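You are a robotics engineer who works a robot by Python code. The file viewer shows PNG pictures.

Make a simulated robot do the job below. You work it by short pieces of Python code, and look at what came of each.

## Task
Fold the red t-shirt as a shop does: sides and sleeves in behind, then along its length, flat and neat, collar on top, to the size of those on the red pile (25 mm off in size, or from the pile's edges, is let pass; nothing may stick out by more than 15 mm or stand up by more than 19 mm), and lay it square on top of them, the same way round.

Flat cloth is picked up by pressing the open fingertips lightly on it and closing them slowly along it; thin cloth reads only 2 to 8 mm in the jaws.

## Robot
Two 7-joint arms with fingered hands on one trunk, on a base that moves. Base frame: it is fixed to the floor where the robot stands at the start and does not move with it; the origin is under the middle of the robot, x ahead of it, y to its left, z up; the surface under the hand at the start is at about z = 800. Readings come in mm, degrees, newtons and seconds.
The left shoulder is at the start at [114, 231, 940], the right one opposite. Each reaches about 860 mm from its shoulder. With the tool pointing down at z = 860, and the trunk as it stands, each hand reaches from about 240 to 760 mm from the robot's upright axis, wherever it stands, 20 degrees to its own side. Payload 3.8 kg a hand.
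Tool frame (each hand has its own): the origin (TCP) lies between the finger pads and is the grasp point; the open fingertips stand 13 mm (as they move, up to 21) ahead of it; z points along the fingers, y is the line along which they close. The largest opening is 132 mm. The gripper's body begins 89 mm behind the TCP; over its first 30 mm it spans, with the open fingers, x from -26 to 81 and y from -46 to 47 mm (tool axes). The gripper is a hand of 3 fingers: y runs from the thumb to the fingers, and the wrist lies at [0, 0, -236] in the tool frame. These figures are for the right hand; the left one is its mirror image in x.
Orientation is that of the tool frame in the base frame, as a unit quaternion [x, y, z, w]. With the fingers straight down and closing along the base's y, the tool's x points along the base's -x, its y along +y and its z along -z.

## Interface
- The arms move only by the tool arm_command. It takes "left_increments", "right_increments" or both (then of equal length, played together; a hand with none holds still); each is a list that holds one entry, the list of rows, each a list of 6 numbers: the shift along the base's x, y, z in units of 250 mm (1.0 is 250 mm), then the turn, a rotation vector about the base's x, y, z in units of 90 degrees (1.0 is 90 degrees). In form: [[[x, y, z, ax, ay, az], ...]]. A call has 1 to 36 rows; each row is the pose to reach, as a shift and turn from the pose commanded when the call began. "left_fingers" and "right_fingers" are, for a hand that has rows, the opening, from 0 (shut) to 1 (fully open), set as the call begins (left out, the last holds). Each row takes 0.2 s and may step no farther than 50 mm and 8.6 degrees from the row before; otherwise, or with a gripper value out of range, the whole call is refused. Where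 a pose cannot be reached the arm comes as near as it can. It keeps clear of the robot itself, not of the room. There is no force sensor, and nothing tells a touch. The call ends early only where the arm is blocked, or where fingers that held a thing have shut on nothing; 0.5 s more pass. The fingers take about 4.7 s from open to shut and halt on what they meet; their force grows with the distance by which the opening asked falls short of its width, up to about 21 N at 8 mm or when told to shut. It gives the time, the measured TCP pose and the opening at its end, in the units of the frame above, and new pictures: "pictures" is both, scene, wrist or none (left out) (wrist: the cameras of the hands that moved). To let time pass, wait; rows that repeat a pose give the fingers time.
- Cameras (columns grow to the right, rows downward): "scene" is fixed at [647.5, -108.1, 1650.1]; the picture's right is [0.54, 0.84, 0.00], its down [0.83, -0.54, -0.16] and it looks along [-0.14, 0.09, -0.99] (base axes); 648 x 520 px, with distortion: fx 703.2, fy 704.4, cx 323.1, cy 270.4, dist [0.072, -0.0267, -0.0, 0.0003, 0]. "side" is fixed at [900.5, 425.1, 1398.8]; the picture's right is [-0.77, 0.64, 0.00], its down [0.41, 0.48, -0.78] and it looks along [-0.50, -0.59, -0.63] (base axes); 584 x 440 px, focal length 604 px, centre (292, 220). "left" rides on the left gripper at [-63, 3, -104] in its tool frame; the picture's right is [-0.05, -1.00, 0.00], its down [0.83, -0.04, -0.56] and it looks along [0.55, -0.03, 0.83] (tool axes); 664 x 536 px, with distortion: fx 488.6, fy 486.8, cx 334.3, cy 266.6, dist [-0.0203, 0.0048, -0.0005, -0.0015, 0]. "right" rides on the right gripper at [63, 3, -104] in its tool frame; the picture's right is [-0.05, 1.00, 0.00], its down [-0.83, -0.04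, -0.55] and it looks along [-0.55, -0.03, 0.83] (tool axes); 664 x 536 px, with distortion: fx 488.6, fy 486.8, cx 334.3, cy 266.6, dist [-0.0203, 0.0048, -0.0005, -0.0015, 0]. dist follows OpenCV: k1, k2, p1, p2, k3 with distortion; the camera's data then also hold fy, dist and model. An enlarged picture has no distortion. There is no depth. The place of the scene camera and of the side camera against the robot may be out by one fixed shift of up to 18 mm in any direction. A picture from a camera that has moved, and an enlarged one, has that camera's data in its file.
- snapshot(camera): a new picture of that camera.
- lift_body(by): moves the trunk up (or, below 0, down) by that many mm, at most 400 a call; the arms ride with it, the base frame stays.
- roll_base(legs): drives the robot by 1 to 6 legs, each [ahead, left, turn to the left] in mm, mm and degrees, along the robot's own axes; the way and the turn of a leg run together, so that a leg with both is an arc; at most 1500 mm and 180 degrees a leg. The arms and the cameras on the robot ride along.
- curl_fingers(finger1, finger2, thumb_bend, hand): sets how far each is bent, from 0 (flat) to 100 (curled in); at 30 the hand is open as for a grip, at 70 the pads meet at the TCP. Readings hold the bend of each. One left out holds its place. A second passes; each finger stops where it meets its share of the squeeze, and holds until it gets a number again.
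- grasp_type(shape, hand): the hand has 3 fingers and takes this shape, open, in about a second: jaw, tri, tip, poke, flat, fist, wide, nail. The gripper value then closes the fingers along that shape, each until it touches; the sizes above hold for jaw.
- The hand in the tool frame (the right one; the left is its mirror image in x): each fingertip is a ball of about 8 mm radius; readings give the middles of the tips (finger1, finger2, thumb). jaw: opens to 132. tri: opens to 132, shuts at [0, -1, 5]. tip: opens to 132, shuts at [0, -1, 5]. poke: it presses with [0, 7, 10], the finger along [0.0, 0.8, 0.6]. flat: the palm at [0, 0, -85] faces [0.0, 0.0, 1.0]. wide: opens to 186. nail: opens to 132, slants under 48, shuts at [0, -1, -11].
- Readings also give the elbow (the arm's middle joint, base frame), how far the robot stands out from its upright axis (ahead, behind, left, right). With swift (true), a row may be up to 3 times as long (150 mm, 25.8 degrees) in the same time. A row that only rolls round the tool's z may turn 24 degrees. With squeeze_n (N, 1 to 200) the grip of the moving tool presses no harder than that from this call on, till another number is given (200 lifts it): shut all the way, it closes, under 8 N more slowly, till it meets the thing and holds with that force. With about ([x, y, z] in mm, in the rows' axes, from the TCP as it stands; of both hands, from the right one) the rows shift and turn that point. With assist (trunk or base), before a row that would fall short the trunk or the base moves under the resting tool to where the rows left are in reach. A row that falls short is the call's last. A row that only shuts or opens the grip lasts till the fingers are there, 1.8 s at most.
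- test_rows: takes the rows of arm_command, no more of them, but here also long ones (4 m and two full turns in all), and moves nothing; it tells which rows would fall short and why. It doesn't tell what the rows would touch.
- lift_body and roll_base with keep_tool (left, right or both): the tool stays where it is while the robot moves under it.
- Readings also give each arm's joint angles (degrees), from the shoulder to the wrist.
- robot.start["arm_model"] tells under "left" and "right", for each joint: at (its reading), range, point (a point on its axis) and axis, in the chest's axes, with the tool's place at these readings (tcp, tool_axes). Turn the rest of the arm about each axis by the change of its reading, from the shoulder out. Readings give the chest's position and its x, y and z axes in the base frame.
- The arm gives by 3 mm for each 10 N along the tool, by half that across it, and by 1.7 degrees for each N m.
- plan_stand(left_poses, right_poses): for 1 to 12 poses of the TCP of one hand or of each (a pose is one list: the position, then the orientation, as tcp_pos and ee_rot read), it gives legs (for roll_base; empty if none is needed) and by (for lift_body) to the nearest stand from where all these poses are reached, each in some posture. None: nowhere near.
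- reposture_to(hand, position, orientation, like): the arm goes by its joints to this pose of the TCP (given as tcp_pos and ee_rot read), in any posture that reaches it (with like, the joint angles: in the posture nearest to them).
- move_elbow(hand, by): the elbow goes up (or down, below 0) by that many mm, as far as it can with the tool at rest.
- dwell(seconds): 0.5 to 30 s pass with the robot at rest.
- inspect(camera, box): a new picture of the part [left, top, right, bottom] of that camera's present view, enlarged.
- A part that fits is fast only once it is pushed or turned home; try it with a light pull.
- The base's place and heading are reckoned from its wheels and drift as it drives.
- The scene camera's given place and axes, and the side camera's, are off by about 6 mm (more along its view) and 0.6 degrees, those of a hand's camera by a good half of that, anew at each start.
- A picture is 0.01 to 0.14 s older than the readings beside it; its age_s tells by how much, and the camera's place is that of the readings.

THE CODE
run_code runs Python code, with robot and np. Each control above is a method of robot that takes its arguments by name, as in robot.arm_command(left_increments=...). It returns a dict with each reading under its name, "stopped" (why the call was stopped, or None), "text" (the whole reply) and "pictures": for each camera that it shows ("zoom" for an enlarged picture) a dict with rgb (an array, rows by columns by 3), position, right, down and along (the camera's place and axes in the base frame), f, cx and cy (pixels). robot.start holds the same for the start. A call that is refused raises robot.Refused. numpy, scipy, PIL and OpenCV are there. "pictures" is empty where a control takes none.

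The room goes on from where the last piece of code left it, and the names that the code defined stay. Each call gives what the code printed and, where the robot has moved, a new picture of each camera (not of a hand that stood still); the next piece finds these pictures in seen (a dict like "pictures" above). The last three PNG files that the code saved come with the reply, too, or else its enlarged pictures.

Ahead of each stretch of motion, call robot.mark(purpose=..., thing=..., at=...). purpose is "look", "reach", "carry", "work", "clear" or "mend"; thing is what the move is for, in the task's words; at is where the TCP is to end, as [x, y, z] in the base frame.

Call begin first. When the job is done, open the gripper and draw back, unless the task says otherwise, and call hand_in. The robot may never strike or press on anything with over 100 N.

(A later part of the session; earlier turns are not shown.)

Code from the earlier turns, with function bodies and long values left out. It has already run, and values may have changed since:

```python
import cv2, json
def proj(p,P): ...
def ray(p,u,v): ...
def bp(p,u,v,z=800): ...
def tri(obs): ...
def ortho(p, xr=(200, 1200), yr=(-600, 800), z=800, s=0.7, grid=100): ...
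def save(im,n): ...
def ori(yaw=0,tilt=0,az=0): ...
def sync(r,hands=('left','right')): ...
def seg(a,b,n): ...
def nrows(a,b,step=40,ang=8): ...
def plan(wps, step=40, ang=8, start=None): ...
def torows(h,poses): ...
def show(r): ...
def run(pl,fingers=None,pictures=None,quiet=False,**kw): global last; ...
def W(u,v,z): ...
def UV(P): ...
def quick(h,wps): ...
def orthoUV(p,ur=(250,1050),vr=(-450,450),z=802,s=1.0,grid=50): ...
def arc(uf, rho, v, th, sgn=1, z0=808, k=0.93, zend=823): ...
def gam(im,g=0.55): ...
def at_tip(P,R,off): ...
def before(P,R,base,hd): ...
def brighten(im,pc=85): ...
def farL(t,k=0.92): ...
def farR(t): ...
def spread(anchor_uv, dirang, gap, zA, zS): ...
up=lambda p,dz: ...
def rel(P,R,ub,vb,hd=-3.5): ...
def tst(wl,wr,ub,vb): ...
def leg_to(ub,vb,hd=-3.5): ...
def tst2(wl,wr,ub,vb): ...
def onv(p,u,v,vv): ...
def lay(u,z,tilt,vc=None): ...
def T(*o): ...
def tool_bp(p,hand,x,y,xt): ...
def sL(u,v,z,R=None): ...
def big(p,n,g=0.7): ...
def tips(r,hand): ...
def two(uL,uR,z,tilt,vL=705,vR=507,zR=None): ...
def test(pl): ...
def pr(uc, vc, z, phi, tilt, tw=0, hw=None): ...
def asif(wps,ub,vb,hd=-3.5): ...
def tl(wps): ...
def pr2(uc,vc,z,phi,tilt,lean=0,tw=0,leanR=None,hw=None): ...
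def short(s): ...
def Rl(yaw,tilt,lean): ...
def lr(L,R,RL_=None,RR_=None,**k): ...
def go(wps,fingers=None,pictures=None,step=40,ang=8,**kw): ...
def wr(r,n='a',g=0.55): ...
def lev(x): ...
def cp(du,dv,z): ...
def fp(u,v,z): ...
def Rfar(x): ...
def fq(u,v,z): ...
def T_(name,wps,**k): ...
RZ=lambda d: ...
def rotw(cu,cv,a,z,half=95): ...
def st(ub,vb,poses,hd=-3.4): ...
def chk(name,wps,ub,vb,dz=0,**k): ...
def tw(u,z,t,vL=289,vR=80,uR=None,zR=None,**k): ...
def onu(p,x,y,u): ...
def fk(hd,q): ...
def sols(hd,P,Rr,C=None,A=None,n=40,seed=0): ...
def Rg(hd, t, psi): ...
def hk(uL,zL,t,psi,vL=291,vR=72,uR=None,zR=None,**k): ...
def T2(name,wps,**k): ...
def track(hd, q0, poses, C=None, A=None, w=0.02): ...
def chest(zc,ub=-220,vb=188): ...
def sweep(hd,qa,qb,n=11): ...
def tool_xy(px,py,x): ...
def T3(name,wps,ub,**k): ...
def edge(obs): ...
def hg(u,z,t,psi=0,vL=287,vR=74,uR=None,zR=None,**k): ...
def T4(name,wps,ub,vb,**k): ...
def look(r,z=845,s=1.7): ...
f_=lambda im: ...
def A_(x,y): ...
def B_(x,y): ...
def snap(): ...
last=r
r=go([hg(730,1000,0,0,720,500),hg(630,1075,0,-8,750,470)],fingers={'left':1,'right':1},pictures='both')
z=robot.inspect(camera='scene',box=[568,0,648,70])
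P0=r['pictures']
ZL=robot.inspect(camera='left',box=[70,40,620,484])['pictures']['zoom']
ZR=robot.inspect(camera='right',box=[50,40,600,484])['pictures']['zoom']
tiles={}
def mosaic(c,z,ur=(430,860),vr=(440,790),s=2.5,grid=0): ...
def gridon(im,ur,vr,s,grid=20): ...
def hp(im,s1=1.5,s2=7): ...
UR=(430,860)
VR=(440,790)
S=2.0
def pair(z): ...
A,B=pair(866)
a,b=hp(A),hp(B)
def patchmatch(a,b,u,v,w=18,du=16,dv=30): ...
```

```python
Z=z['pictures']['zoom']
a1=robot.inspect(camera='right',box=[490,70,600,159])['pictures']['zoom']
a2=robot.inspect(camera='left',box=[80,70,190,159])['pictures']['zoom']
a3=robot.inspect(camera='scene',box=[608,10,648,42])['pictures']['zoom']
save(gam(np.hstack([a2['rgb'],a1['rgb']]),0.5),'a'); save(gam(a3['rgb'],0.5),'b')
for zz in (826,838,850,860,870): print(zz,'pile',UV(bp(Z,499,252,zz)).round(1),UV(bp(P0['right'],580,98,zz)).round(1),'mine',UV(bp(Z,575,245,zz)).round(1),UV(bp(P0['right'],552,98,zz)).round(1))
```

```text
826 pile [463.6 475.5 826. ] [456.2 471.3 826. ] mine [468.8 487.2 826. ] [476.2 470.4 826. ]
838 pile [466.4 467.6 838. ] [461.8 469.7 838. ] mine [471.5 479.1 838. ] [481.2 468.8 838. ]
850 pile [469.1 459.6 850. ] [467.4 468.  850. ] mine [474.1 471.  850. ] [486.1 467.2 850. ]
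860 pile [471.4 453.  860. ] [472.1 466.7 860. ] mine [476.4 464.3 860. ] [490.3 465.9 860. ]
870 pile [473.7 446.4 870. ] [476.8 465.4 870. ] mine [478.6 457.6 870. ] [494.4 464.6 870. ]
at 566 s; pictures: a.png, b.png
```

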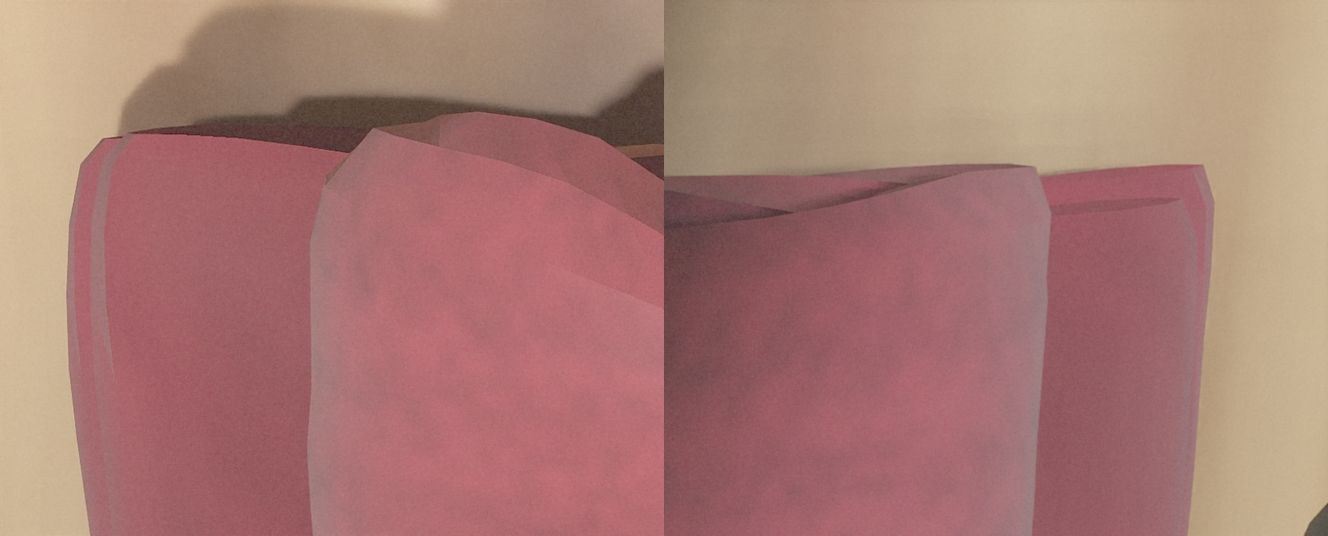

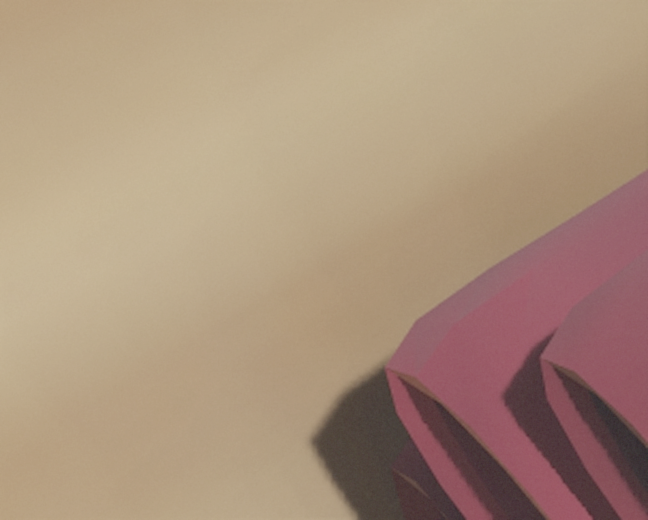

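```python
for t in (15,25,35,45):
    T2('t%d'%t,[hg(500,960,t*0.7,0,735,490),hg(470,860,t,0,725,497),hg(500,855,t,0,725,497),hg(470,860,t,0,725,497)])
print(last['text'][-1500:])
```

```text
t15 10 | left hand would fall short: row 5, 6, 7, 8, 9, 10 (row 5: joint 4 at its end (1 is at the shoulder); short by 7.0 mm and 1.0 degre || right hand would fall short: row 5, 6, 7, 8, 9, 10 (row 5: joint 4 at its end (1 is at the shoulder); short by 12.0 mm and 1.0 deg
t25 10 | left hand would fall short: row 5, 6, 7, 8, 9, 10 (row 5: joint 4 at its end (1 is at the shoulder); short by 28.0 mm and 3.0 degr || right hand would fall short: row 5, 6, 7, 8, 9, 10 (row 5: joint 4 at its end (1 is at the shoulder); short by 33.0 mm and 4.0 deg
t35 10 | left hand would fall short: row 4, 5, 6, 7, 8, 9, 10 (row 4: joint 4 at its end (1 is at the shoulder); short by 9.0 mm and 1.0 de || right hand would fall short: row 4, 5, 6, 7, 8, 9, 10 (row 4: joint 1, 4 at its end (1 is at the shoulder); short by 10.0 mm and 1
t45 10 | left hand would fall short: row 4, 5, 6, 7, 8, 9, 10 (row 4: joint 4 at its end (1 is at the shoulder); short by 22.0 mm and 4.0 d || right hand would fall short: row 4, 5, 6, 7, 8, 9, 10 (row 4: joint 4 at its end (1 is at the shoulder); short by 26.0 mm and 5.0 
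clock: 565.8
left_tcp_pos: [674.8, 710.3, 1079.9]
left_ee_rot: [-0.684, 0.727, 0.048, 0.05]
left_finger_gap: 131.0
left_shape: jaw
left_bend: [30.0, 30.0, 30.0]
left_fingertips: [[-11.4, 73.5, 5.4], [11.6, 74.5, 4.9], [0.0, -74.4, 4.3]]
left_joint angles: [134.2, 59.6, -90.4, 102.6, -63.6, 94.6, 68.9]
left_elbow: [557.9, 953.9, 1315.0]
right_tcp_pos: [657.8, 431.8, 1079.3]
right_ee_rot: [-0.684, 0.726, -0.047, -0.051]
right_finger_gap: 131.3
right_shape: jaw
right_bend: [30.0, 30.0, 30.0]
right_fingertips: [[12.2, 72.9, 5.0], [-12.1, 73.1, 4.5], [0.2, -74.3, 3.9]]
right_joint angles: [134.2, 62.1, -91.3, 103.6, -64.2, 94.6, 66.3]
right_elbow: [501.1, 210.9, 1313.9]
left joints allow a turn about the tool's z of: [240.0, -110.0]
right joints allow a turn about the tool's z of: [110.0, -240.0]
trunk travel left (down, up): [-433.0, 48.0]
robot x, y, heading: [220.7, 614.1, -4.0]
stands out: [530.0, 280.0, 430.0, 450.0]
chest position: [242.4, 608.9, 1136.3]
chest axes: [[0.9449, -0.0646, -0.3211], [0.0682, 0.9977, 0.0], [0.3203, -0.0219, 0.9471]]
at 566 s; pictures: scene, side
```

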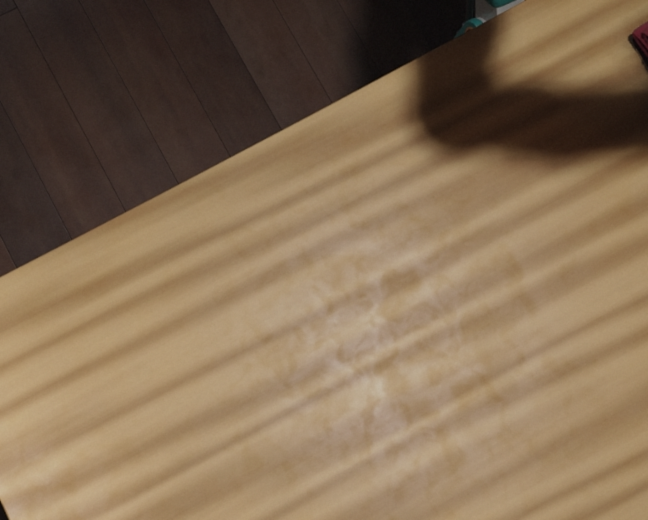

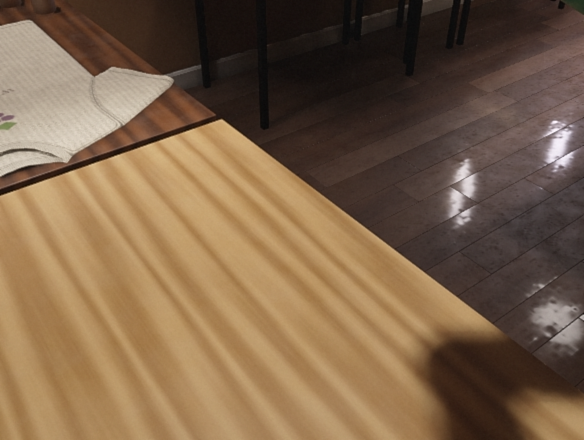

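```python
for ub in (83,33,-17):
    for t in (30,40):
        T4('ub%d t%d'%(ub,t),[hg(500,960,t*0.7,0,735,490),hg(470,875,t,0,725,497),hg(510,855,t-8,0,725,497),hg(445,885,t-8,0,725,497),hg(440,855,t-8,0,725,497),hg(400,900,t-8,0,725,497)],ub,626)
```

```text
ub83 t30 14 | left hand would fall short: row 13, 14 (row 13: joint 3, 4, 7 at its end (1 is at the shoulder); short by 17.0 mm and 0.0 degrees; || right hand would fall short: row 7, 11, 12, 13, 14 (row 7: joint 3, 4 at its end (1 is at the shoulder); short by 15.0 mm and 2.0 
ub83 t40 14 | left hand would fall short: row 6, 7, 11, 12, 13, 14 (row 6: joint 3, 4 at its end (1 is at the shoulder); short by 19.0 mm and 3. || right hand would fall short: row 6, 7, 8, 11, 12, 13, 14 (row 6: joint 3, 4 at its end (1 is at the shoulder); short by 29.0 mm an
ub33 t30 13 | every row is in reach
ub33 t40 14 | left hand would fall short: row 13, 14 (row 13: joint 4 at its end (1 is at the shoulder); short by 6.0 mm and 0.0 degrees; the la || right hand would fall short: row 13, 14 (row 13: joint 4 at its end (1 is at the shoulder); short by 16.0 mm and 0.0 degrees; the 
ub-17 t30 14 | every row is in reach
ub-17 t40 14 | every row is in reach
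at 566 s; pictures: scene, side
```

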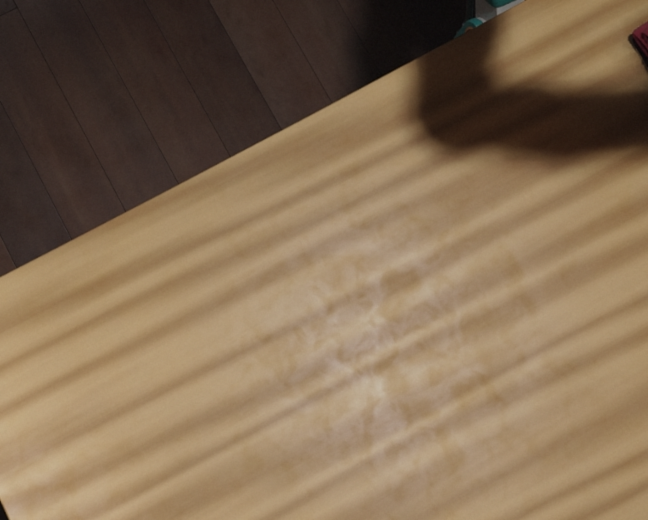

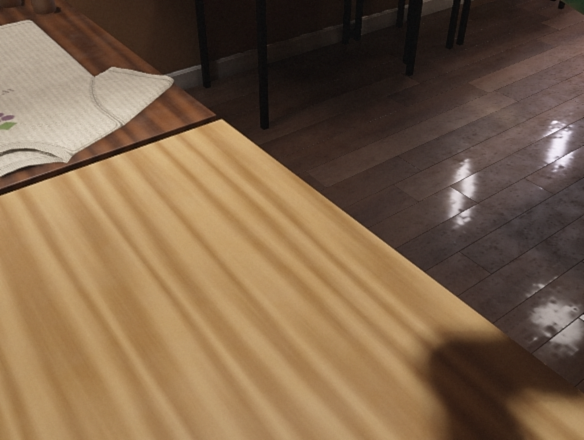

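```python
robot.mark(purpose='mend',thing='red t-shirt (draw it back square with the pile)',at=list(map(float,W(500,725,856))))
r=robot.roll_base(legs=[[-170.0,0.0,0.0]]); last=r; sync(r); print(r['stopped'],r['robot x, y, heading'])
r=go([hg(452,925,32,6,742,482)],fingers={'left':0.36,'right':0.36},pictures='wrist')
print(r['left_fingertips'],r['right_fingertips'])
look(r,858)
```

```text
None [54.4, 624.2, -4.0]
t 570.0 stopped None
left [494.8, 714.2, 929.3] cmd [493.9 713.7 929.2] dR 0.2 gap 44.8 q [116.7, 67.2, -98.7, 141.5, -124.7, 69.7, 108.5] elb [394.2, 1023.0, 1238.8]
right [476.9, 453.2, 929.3] cmd [477.9 453.1 929.2] dR 0.3 gap 44.0 q [115.5, 71.5, -98.7, 142.6, -125.3, 68.1, 104.8] elb [319.9, 159.9, 1237.0]
base [54.1, 624.2, -4.0] chest [72.6, 620.9, 1137.1]
[[-11.7, 30.1, 4.6], [12.3, 30.2, 4.2], [0.7, -32.3, 4.0]] [[11.9, 30.1, 5.3], [-13.4, 30.1, 4.6], [0.4, -30.1, 3.6]]
at 570 s; pictures: scene, right, left, side, a.png, b.png
```

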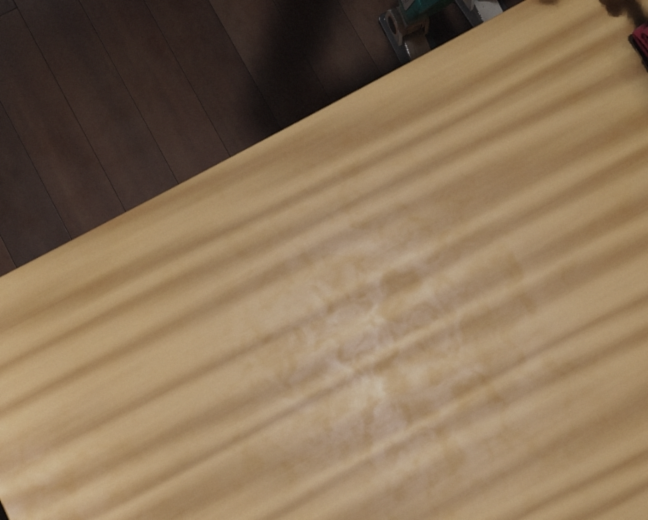

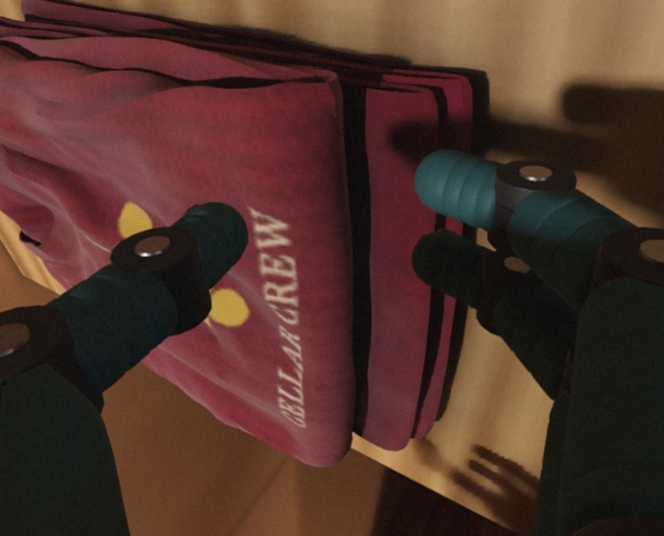

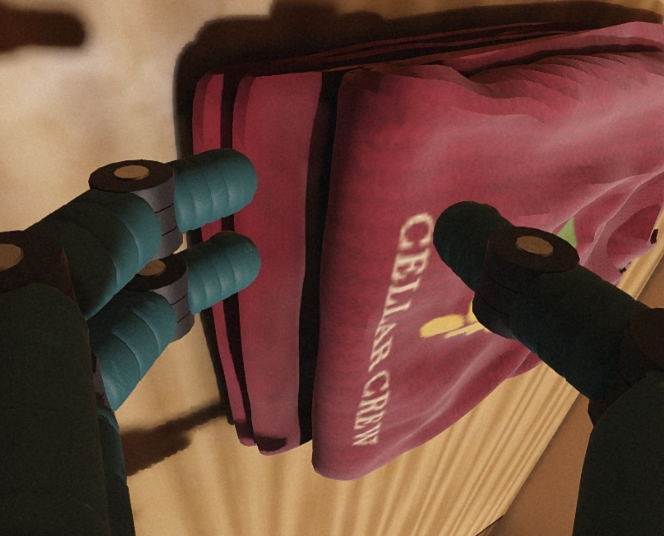

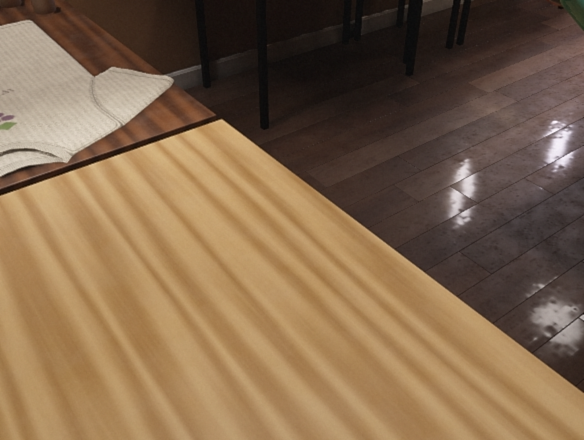

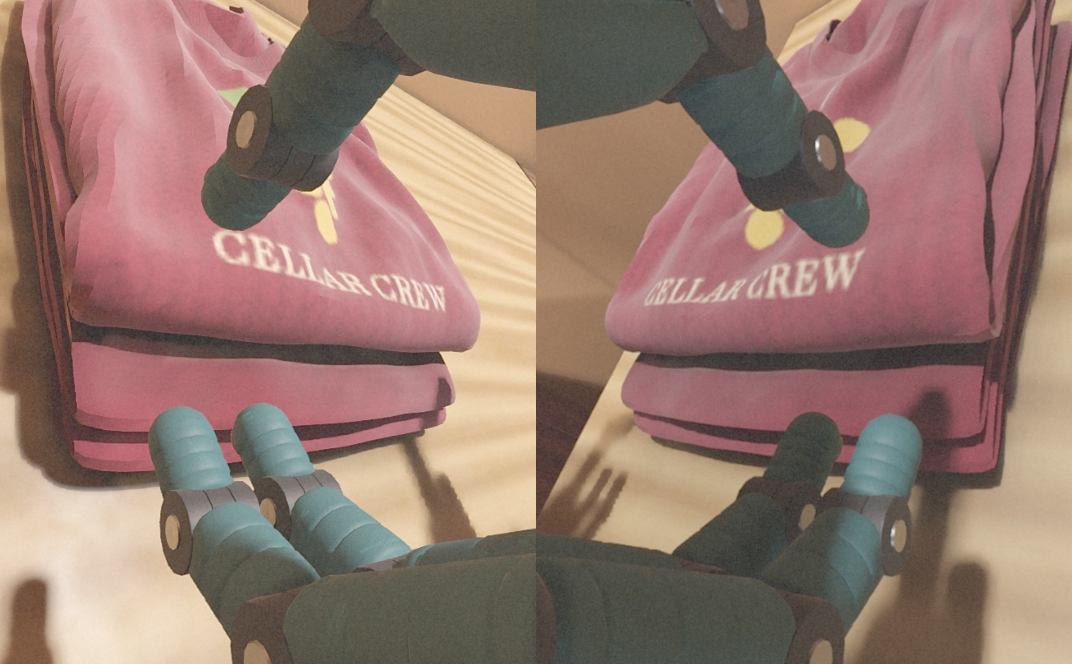

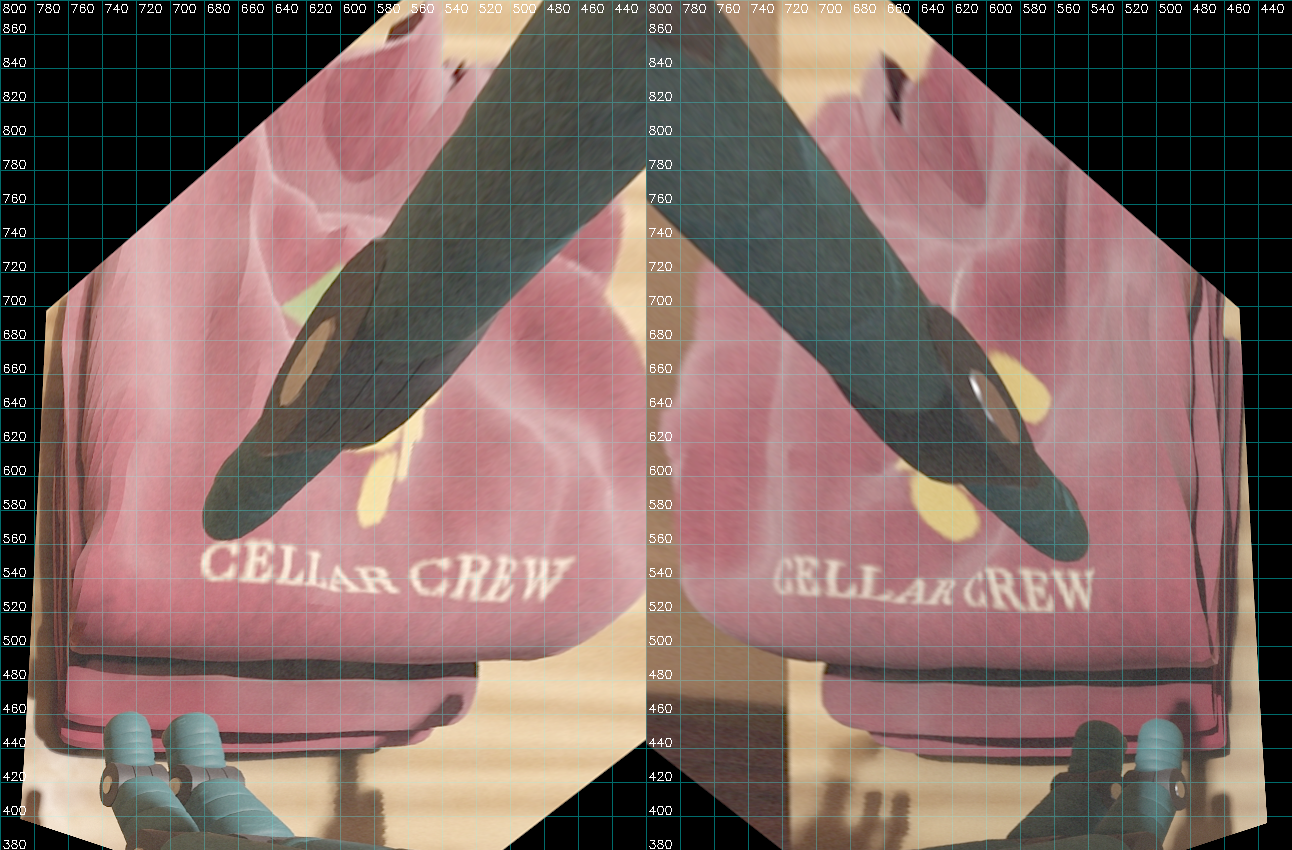

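```python
P1=r['pictures']
print(UV(P1['left']['position']),UV(P1['right']['position']))
zl=robot.inspect(camera='left',box=[170,20,480,270])['pictures']['zoom']; zr=robot.inspect(camera='right',box=[200,20,510,270])['pictures']['zoom']
zl2=robot.inspect(camera='left',box=[190,270,480,504])['pictures']['zoom']; zr2=robot.inspect(camera='right',box=[210,260,500,494])['pictures']['zoom']
save(gam(np.hstack([zl['rgb'],zr['rgb']]),0.55),'a');save(gam(np.hstack([zl2['rgb'],zr2['rgb']]),0.55),'b')
def ledge(z,P): return [orthoUV(P[k],ur=(430,570),vr=(440,790),z=z,s=3,grid=10) for k in('left','right')]
save(gam(np.vstack(ledge(838,P1)),0.55),'c')
```

```text
[ 397.1  816.8 1008.4] [ 393.9  407.4 1008.7]
at 570 s; pictures: a.png, b.png, c.png
```

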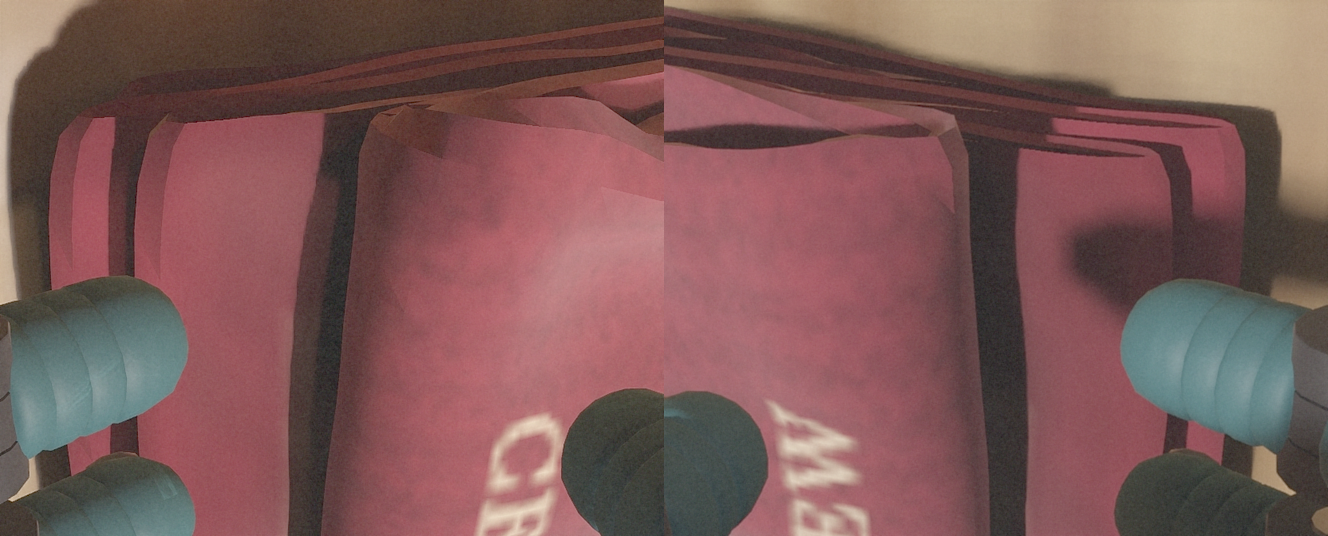

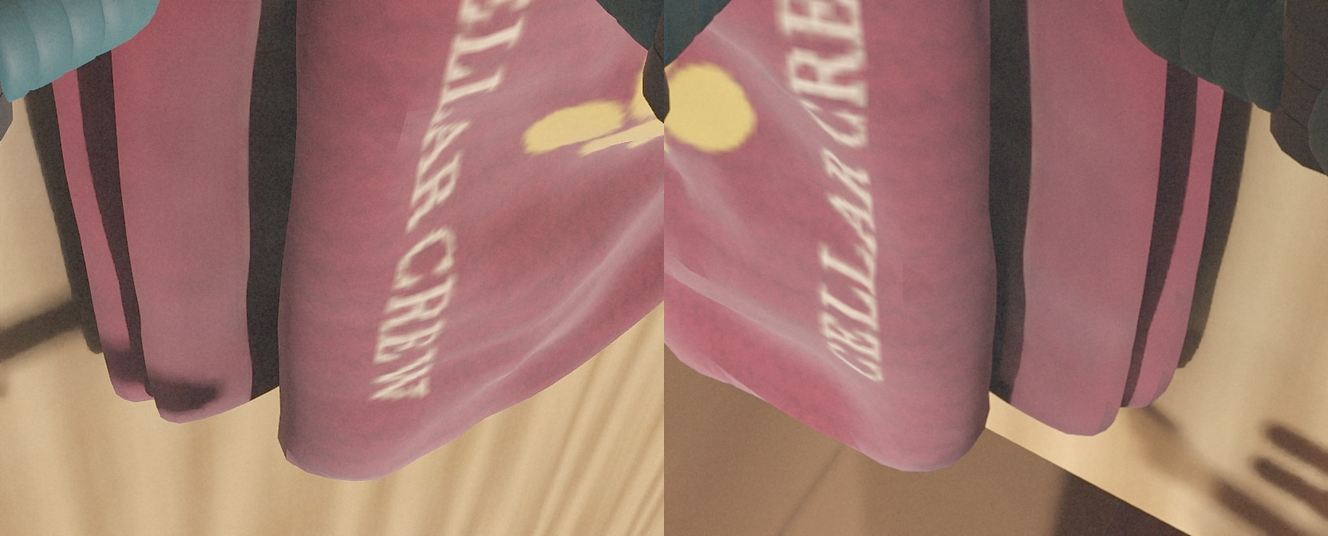

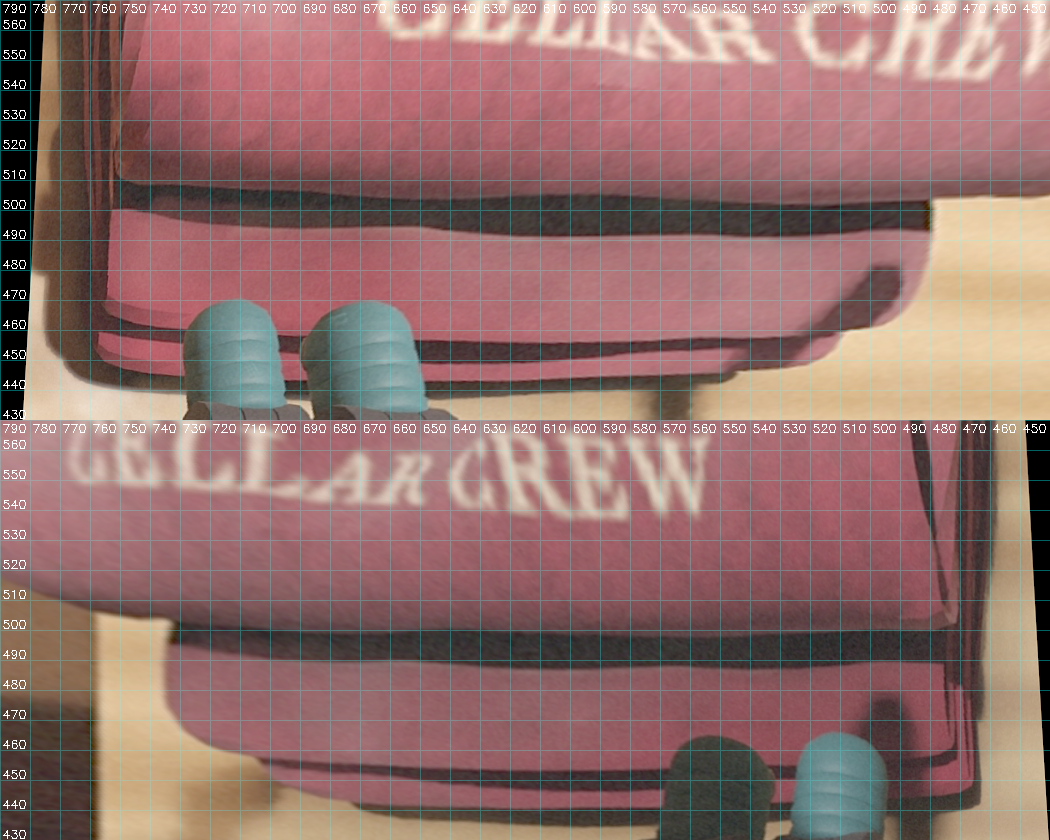

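```python
def hf(uL,uR,z,t,g,psi=0,vL=728,vR=498,zR=None,**k):
    o=np.array([0,g/2+8,5.])
    return dict({'left':at_tip(W(uL,vL,z),Rg('left',t,psi),o),'right':at_tip(W(uR,vR,z if zR is None else zR),Rg('right',t,psi),o)},**k)
T2('x',[hf(465,459,868,43,32),hf(485,479,849.5,45,32),hf(498,492,849.5,38,16),hf(505,499,849.5,28,3),hf(450,445,875,28,3),hf(445,440,850,28,3)])
r=go([hf(465,459,872,42,32,n=4),hf(484,478,850,45,32,n=3)],fingers={'left':0.265,'right':0.265},pictures='wrist')
print(np.round(tips(r,'left'),1),np.round(tips(r,'right'),1))
look(r,845)
```

```text
x 9 | every row is in reach
t 571.9 stopped None
left [541.1, 696.7, 870.3] cmd [541.  696.3 870.5] dR 0.3 gap 35.1 q [108.4, 51.9, -106.3, 133.1, -148.6, 81.7, 121.1] elb [437.0, 960.9, 1181.9]
right [519.9, 467.0, 871.0] cmd [520.9 467.1 870.5] dR 0.1 gap 34.8 q [106.2, 55.6, -105.1, 135.5, -150.6, 81.5, 118.5] elb [376.0, 214.0, 1177.1]
base [54.1, 624.2, -4.0] chest [72.5, 620.9, 1137.3]
[[482.6 740.6 848. ]
 [482.8 716.6 848.7]
 [519.7 728.9 886.7]] [[475.9 486.1 848.8]
 [475.  509.9 848.8]
 [512.  497.8 887.4]]
at 572 s; pictures: scene, right, left, side, a.png, b.png
```

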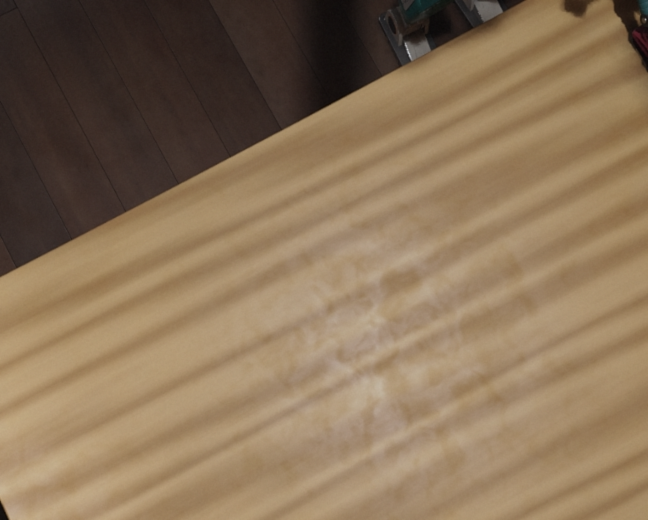

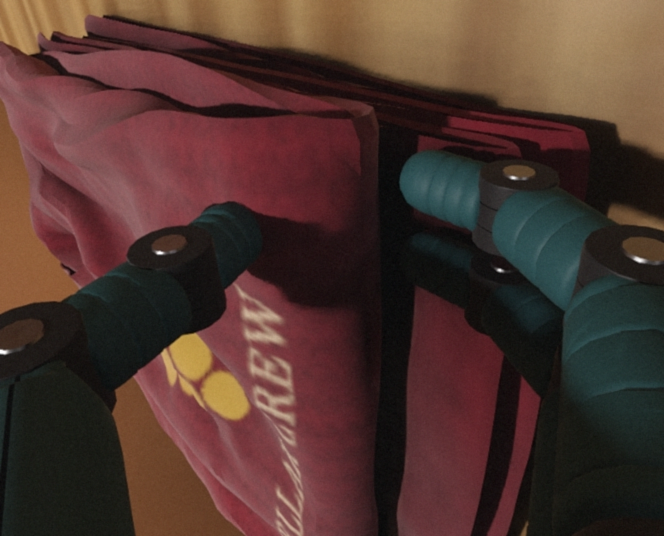

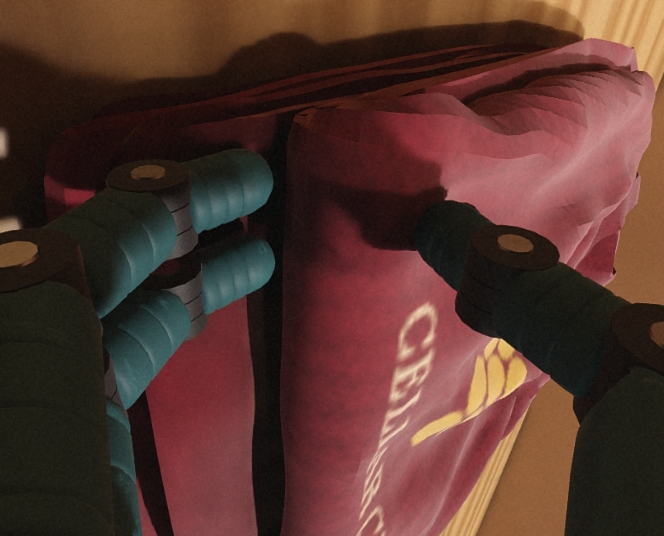

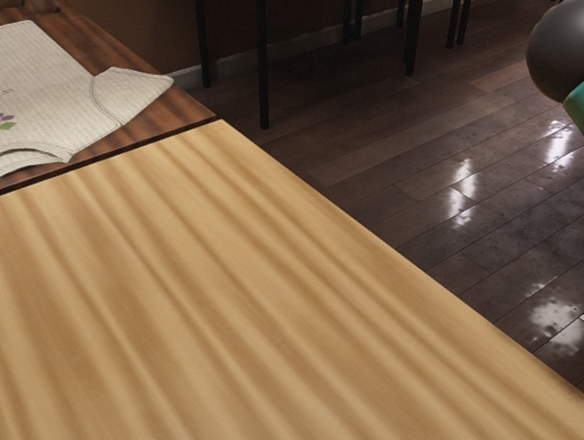

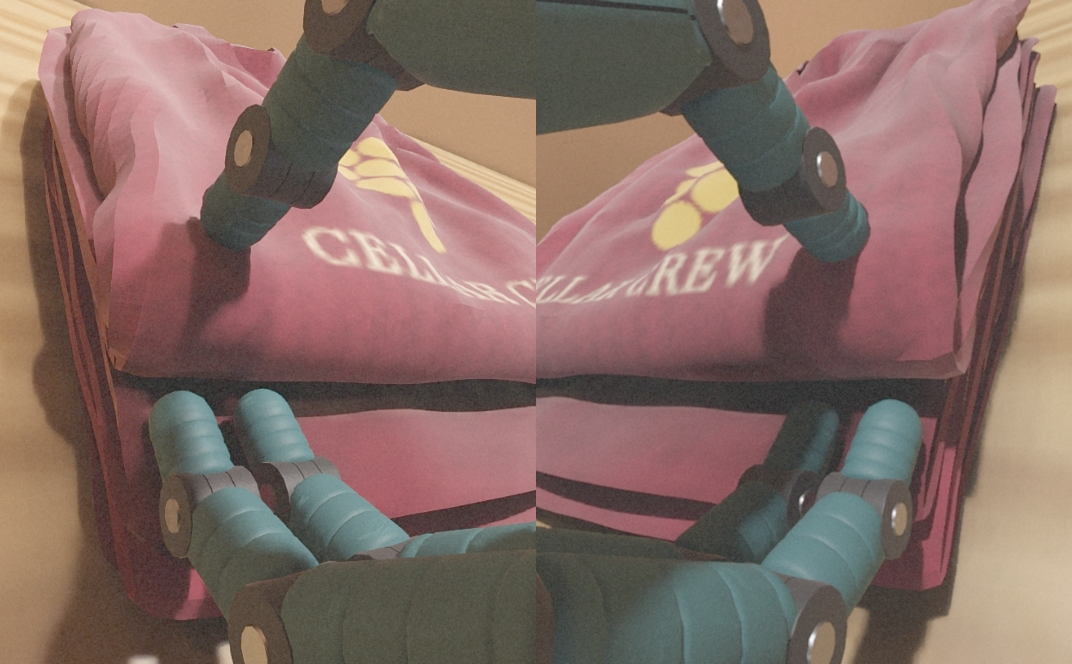

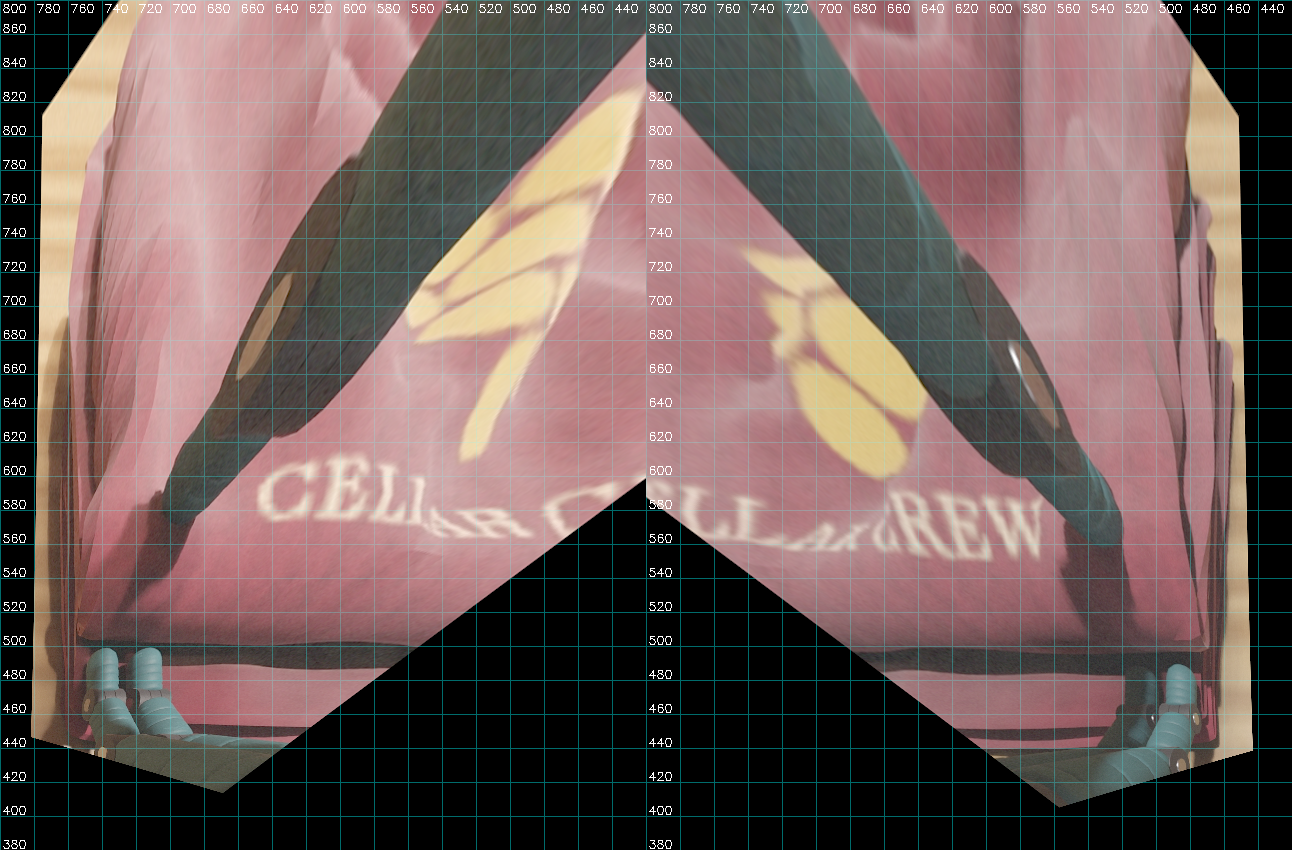

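```python
r=go([hf(492,486,849,43,28,n=1),hf(501,495,848.5,40,19,n=2)],fingers={'left':0.14,'right':0.14},pictures='wrist')
print(np.round(tips(r,'left'),1),np.round(tips(r,'right'),1))
look(r,845)
```

```text
t 573.6 stopped None
left [554.4, 695.6, 863.4] cmd [554.7 695.4 863.6] dR 0.3 gap 14.4 q [109.4, 53.5, -104.6, 128.7, -141.6, 75.0, 115.6] elb [434.9, 967.2, 1187.0]
right [533.4, 466.5, 864.5] cmd [534.7 466.2 863.6] dR 0.1 gap 11.8 q [108.7, 56.7, -104.8, 131.1, -143.0, 74.3, 114.1] elb [375.0, 211.9, 1187.0]
base [54.1, 624.2, -4.0] chest [73.2, 620.7, 1135.7]
[[503.9 740.5 851.6]
 [503.2 716.  851.1]
 [524.  727.4 870. ]] [[498.4 486.5 853.7]
 [496.8 509.8 852.5]
 [516.5 498.6 871.4]]
at 574 s; pictures: scene, right, left, side, a.png, b.png
```

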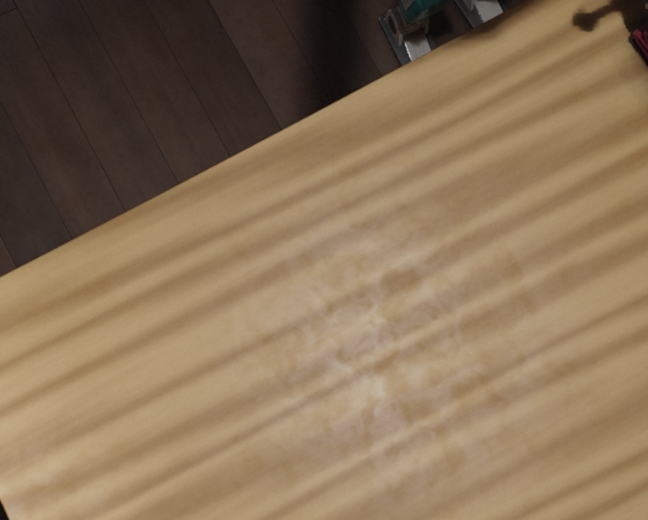

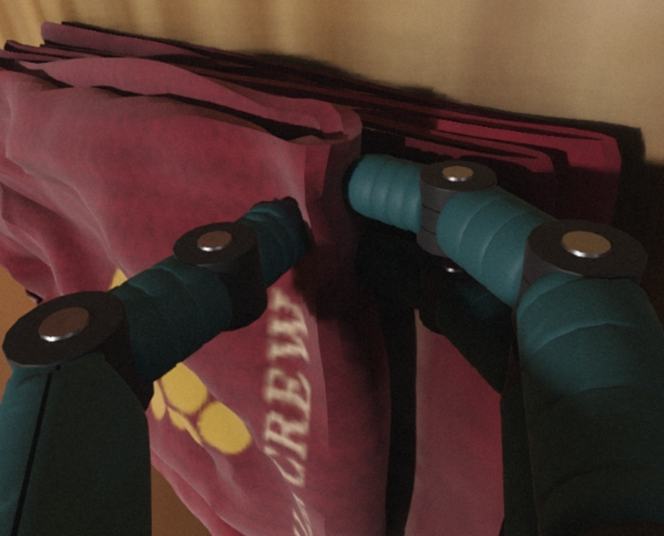

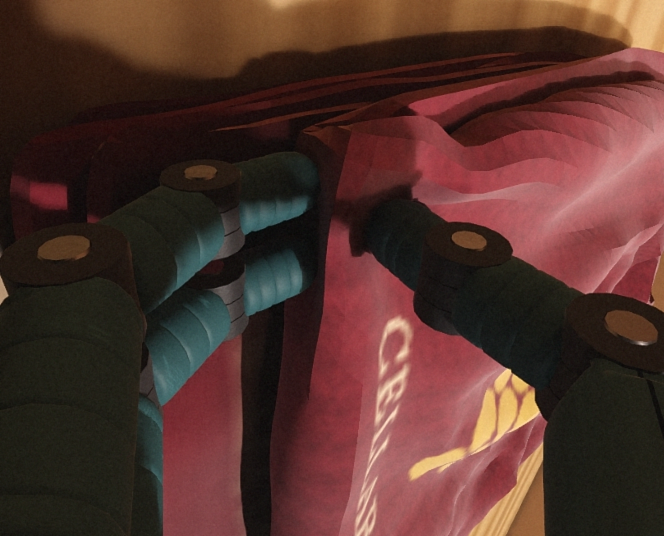

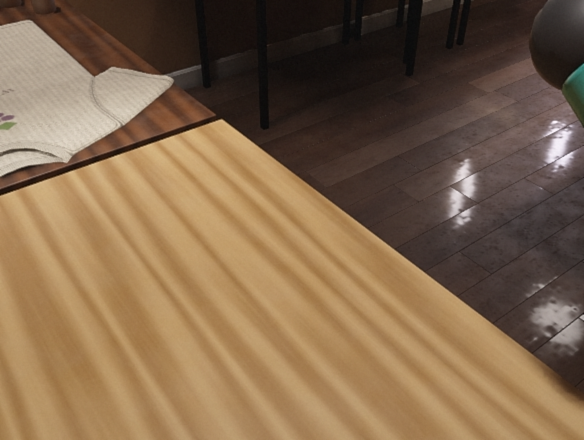

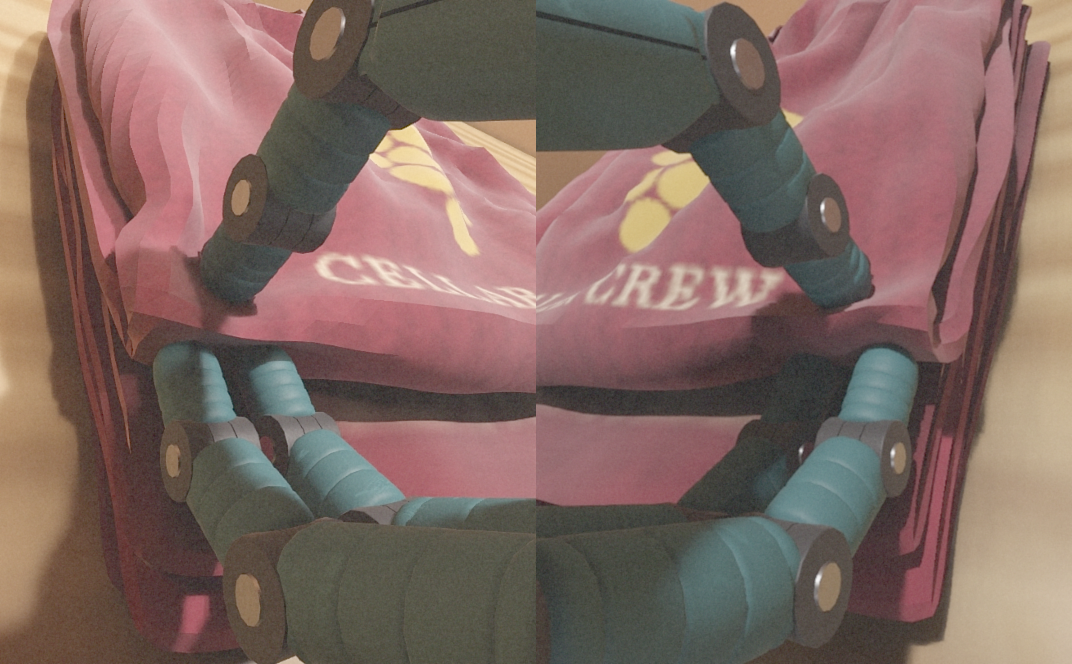

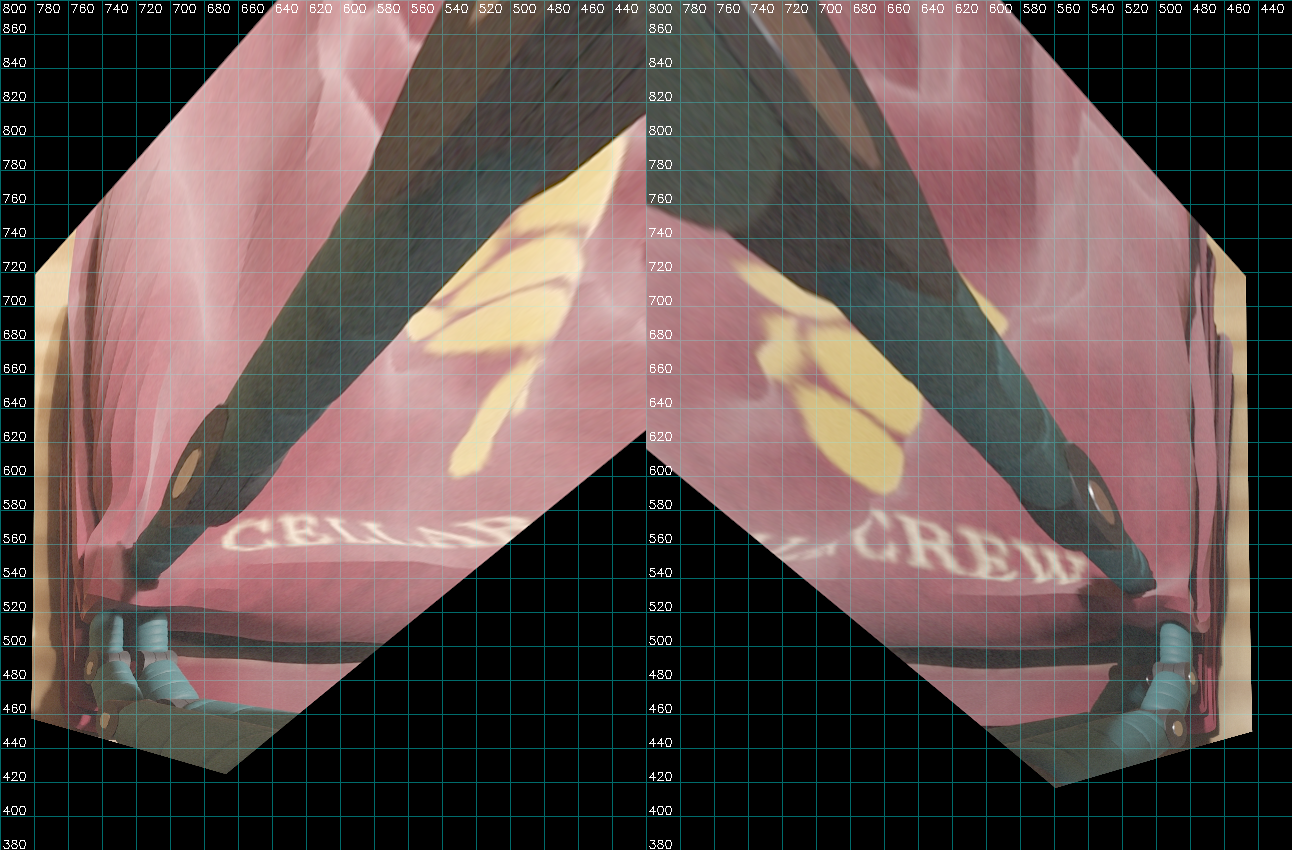

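```python
r=go([hf(509,503,848.5,33,4,n=2),hf(509,503,848.5,33,4,n=2)],fingers={'left':0,'right':0},pictures='wrist')
print(np.round(tips(r,'left'),1),np.round(tips(r,'right'),1))
P=r['pictures'];save(gam(np.hstack([np.rot90(P['left']['rgb'],1),np.rot90(P['right']['rgb'],-1)]),0.5),'a')
```

```text
t 575.7 stopped None
left [557.5, 695.9, 858.5] cmd [558.1 695.2 858.1] dR 0.3 gap 9.2 q [111.2, 54.1, -104.3, 124.5, -131.7, 68.9, 109.3] elb [433.0, 967.0, 1198.0]
right [536.9, 466.6, 858.8] cmd [538.1 466.  858.1] dR 0.1 gap 7.4 q [110.0, 57.1, -103.8, 126.5, -132.6, 68.7, 107.3] elb [373.0, 213.0, 1195.9]
base [54.1, 624.2, -4.0] chest [72.7, 620.6, 1136.6]
[[507.6 741.  849.3]
 [507.9 716.4 849.2]
 [524.1 728.1 862.2]] [[502.2 486.8 849.6]
 [501.6 510.2 849. ]
 [517.8 498.6 861.3]]
at 576 s; pictures: scene, right, left, side, a.png
```

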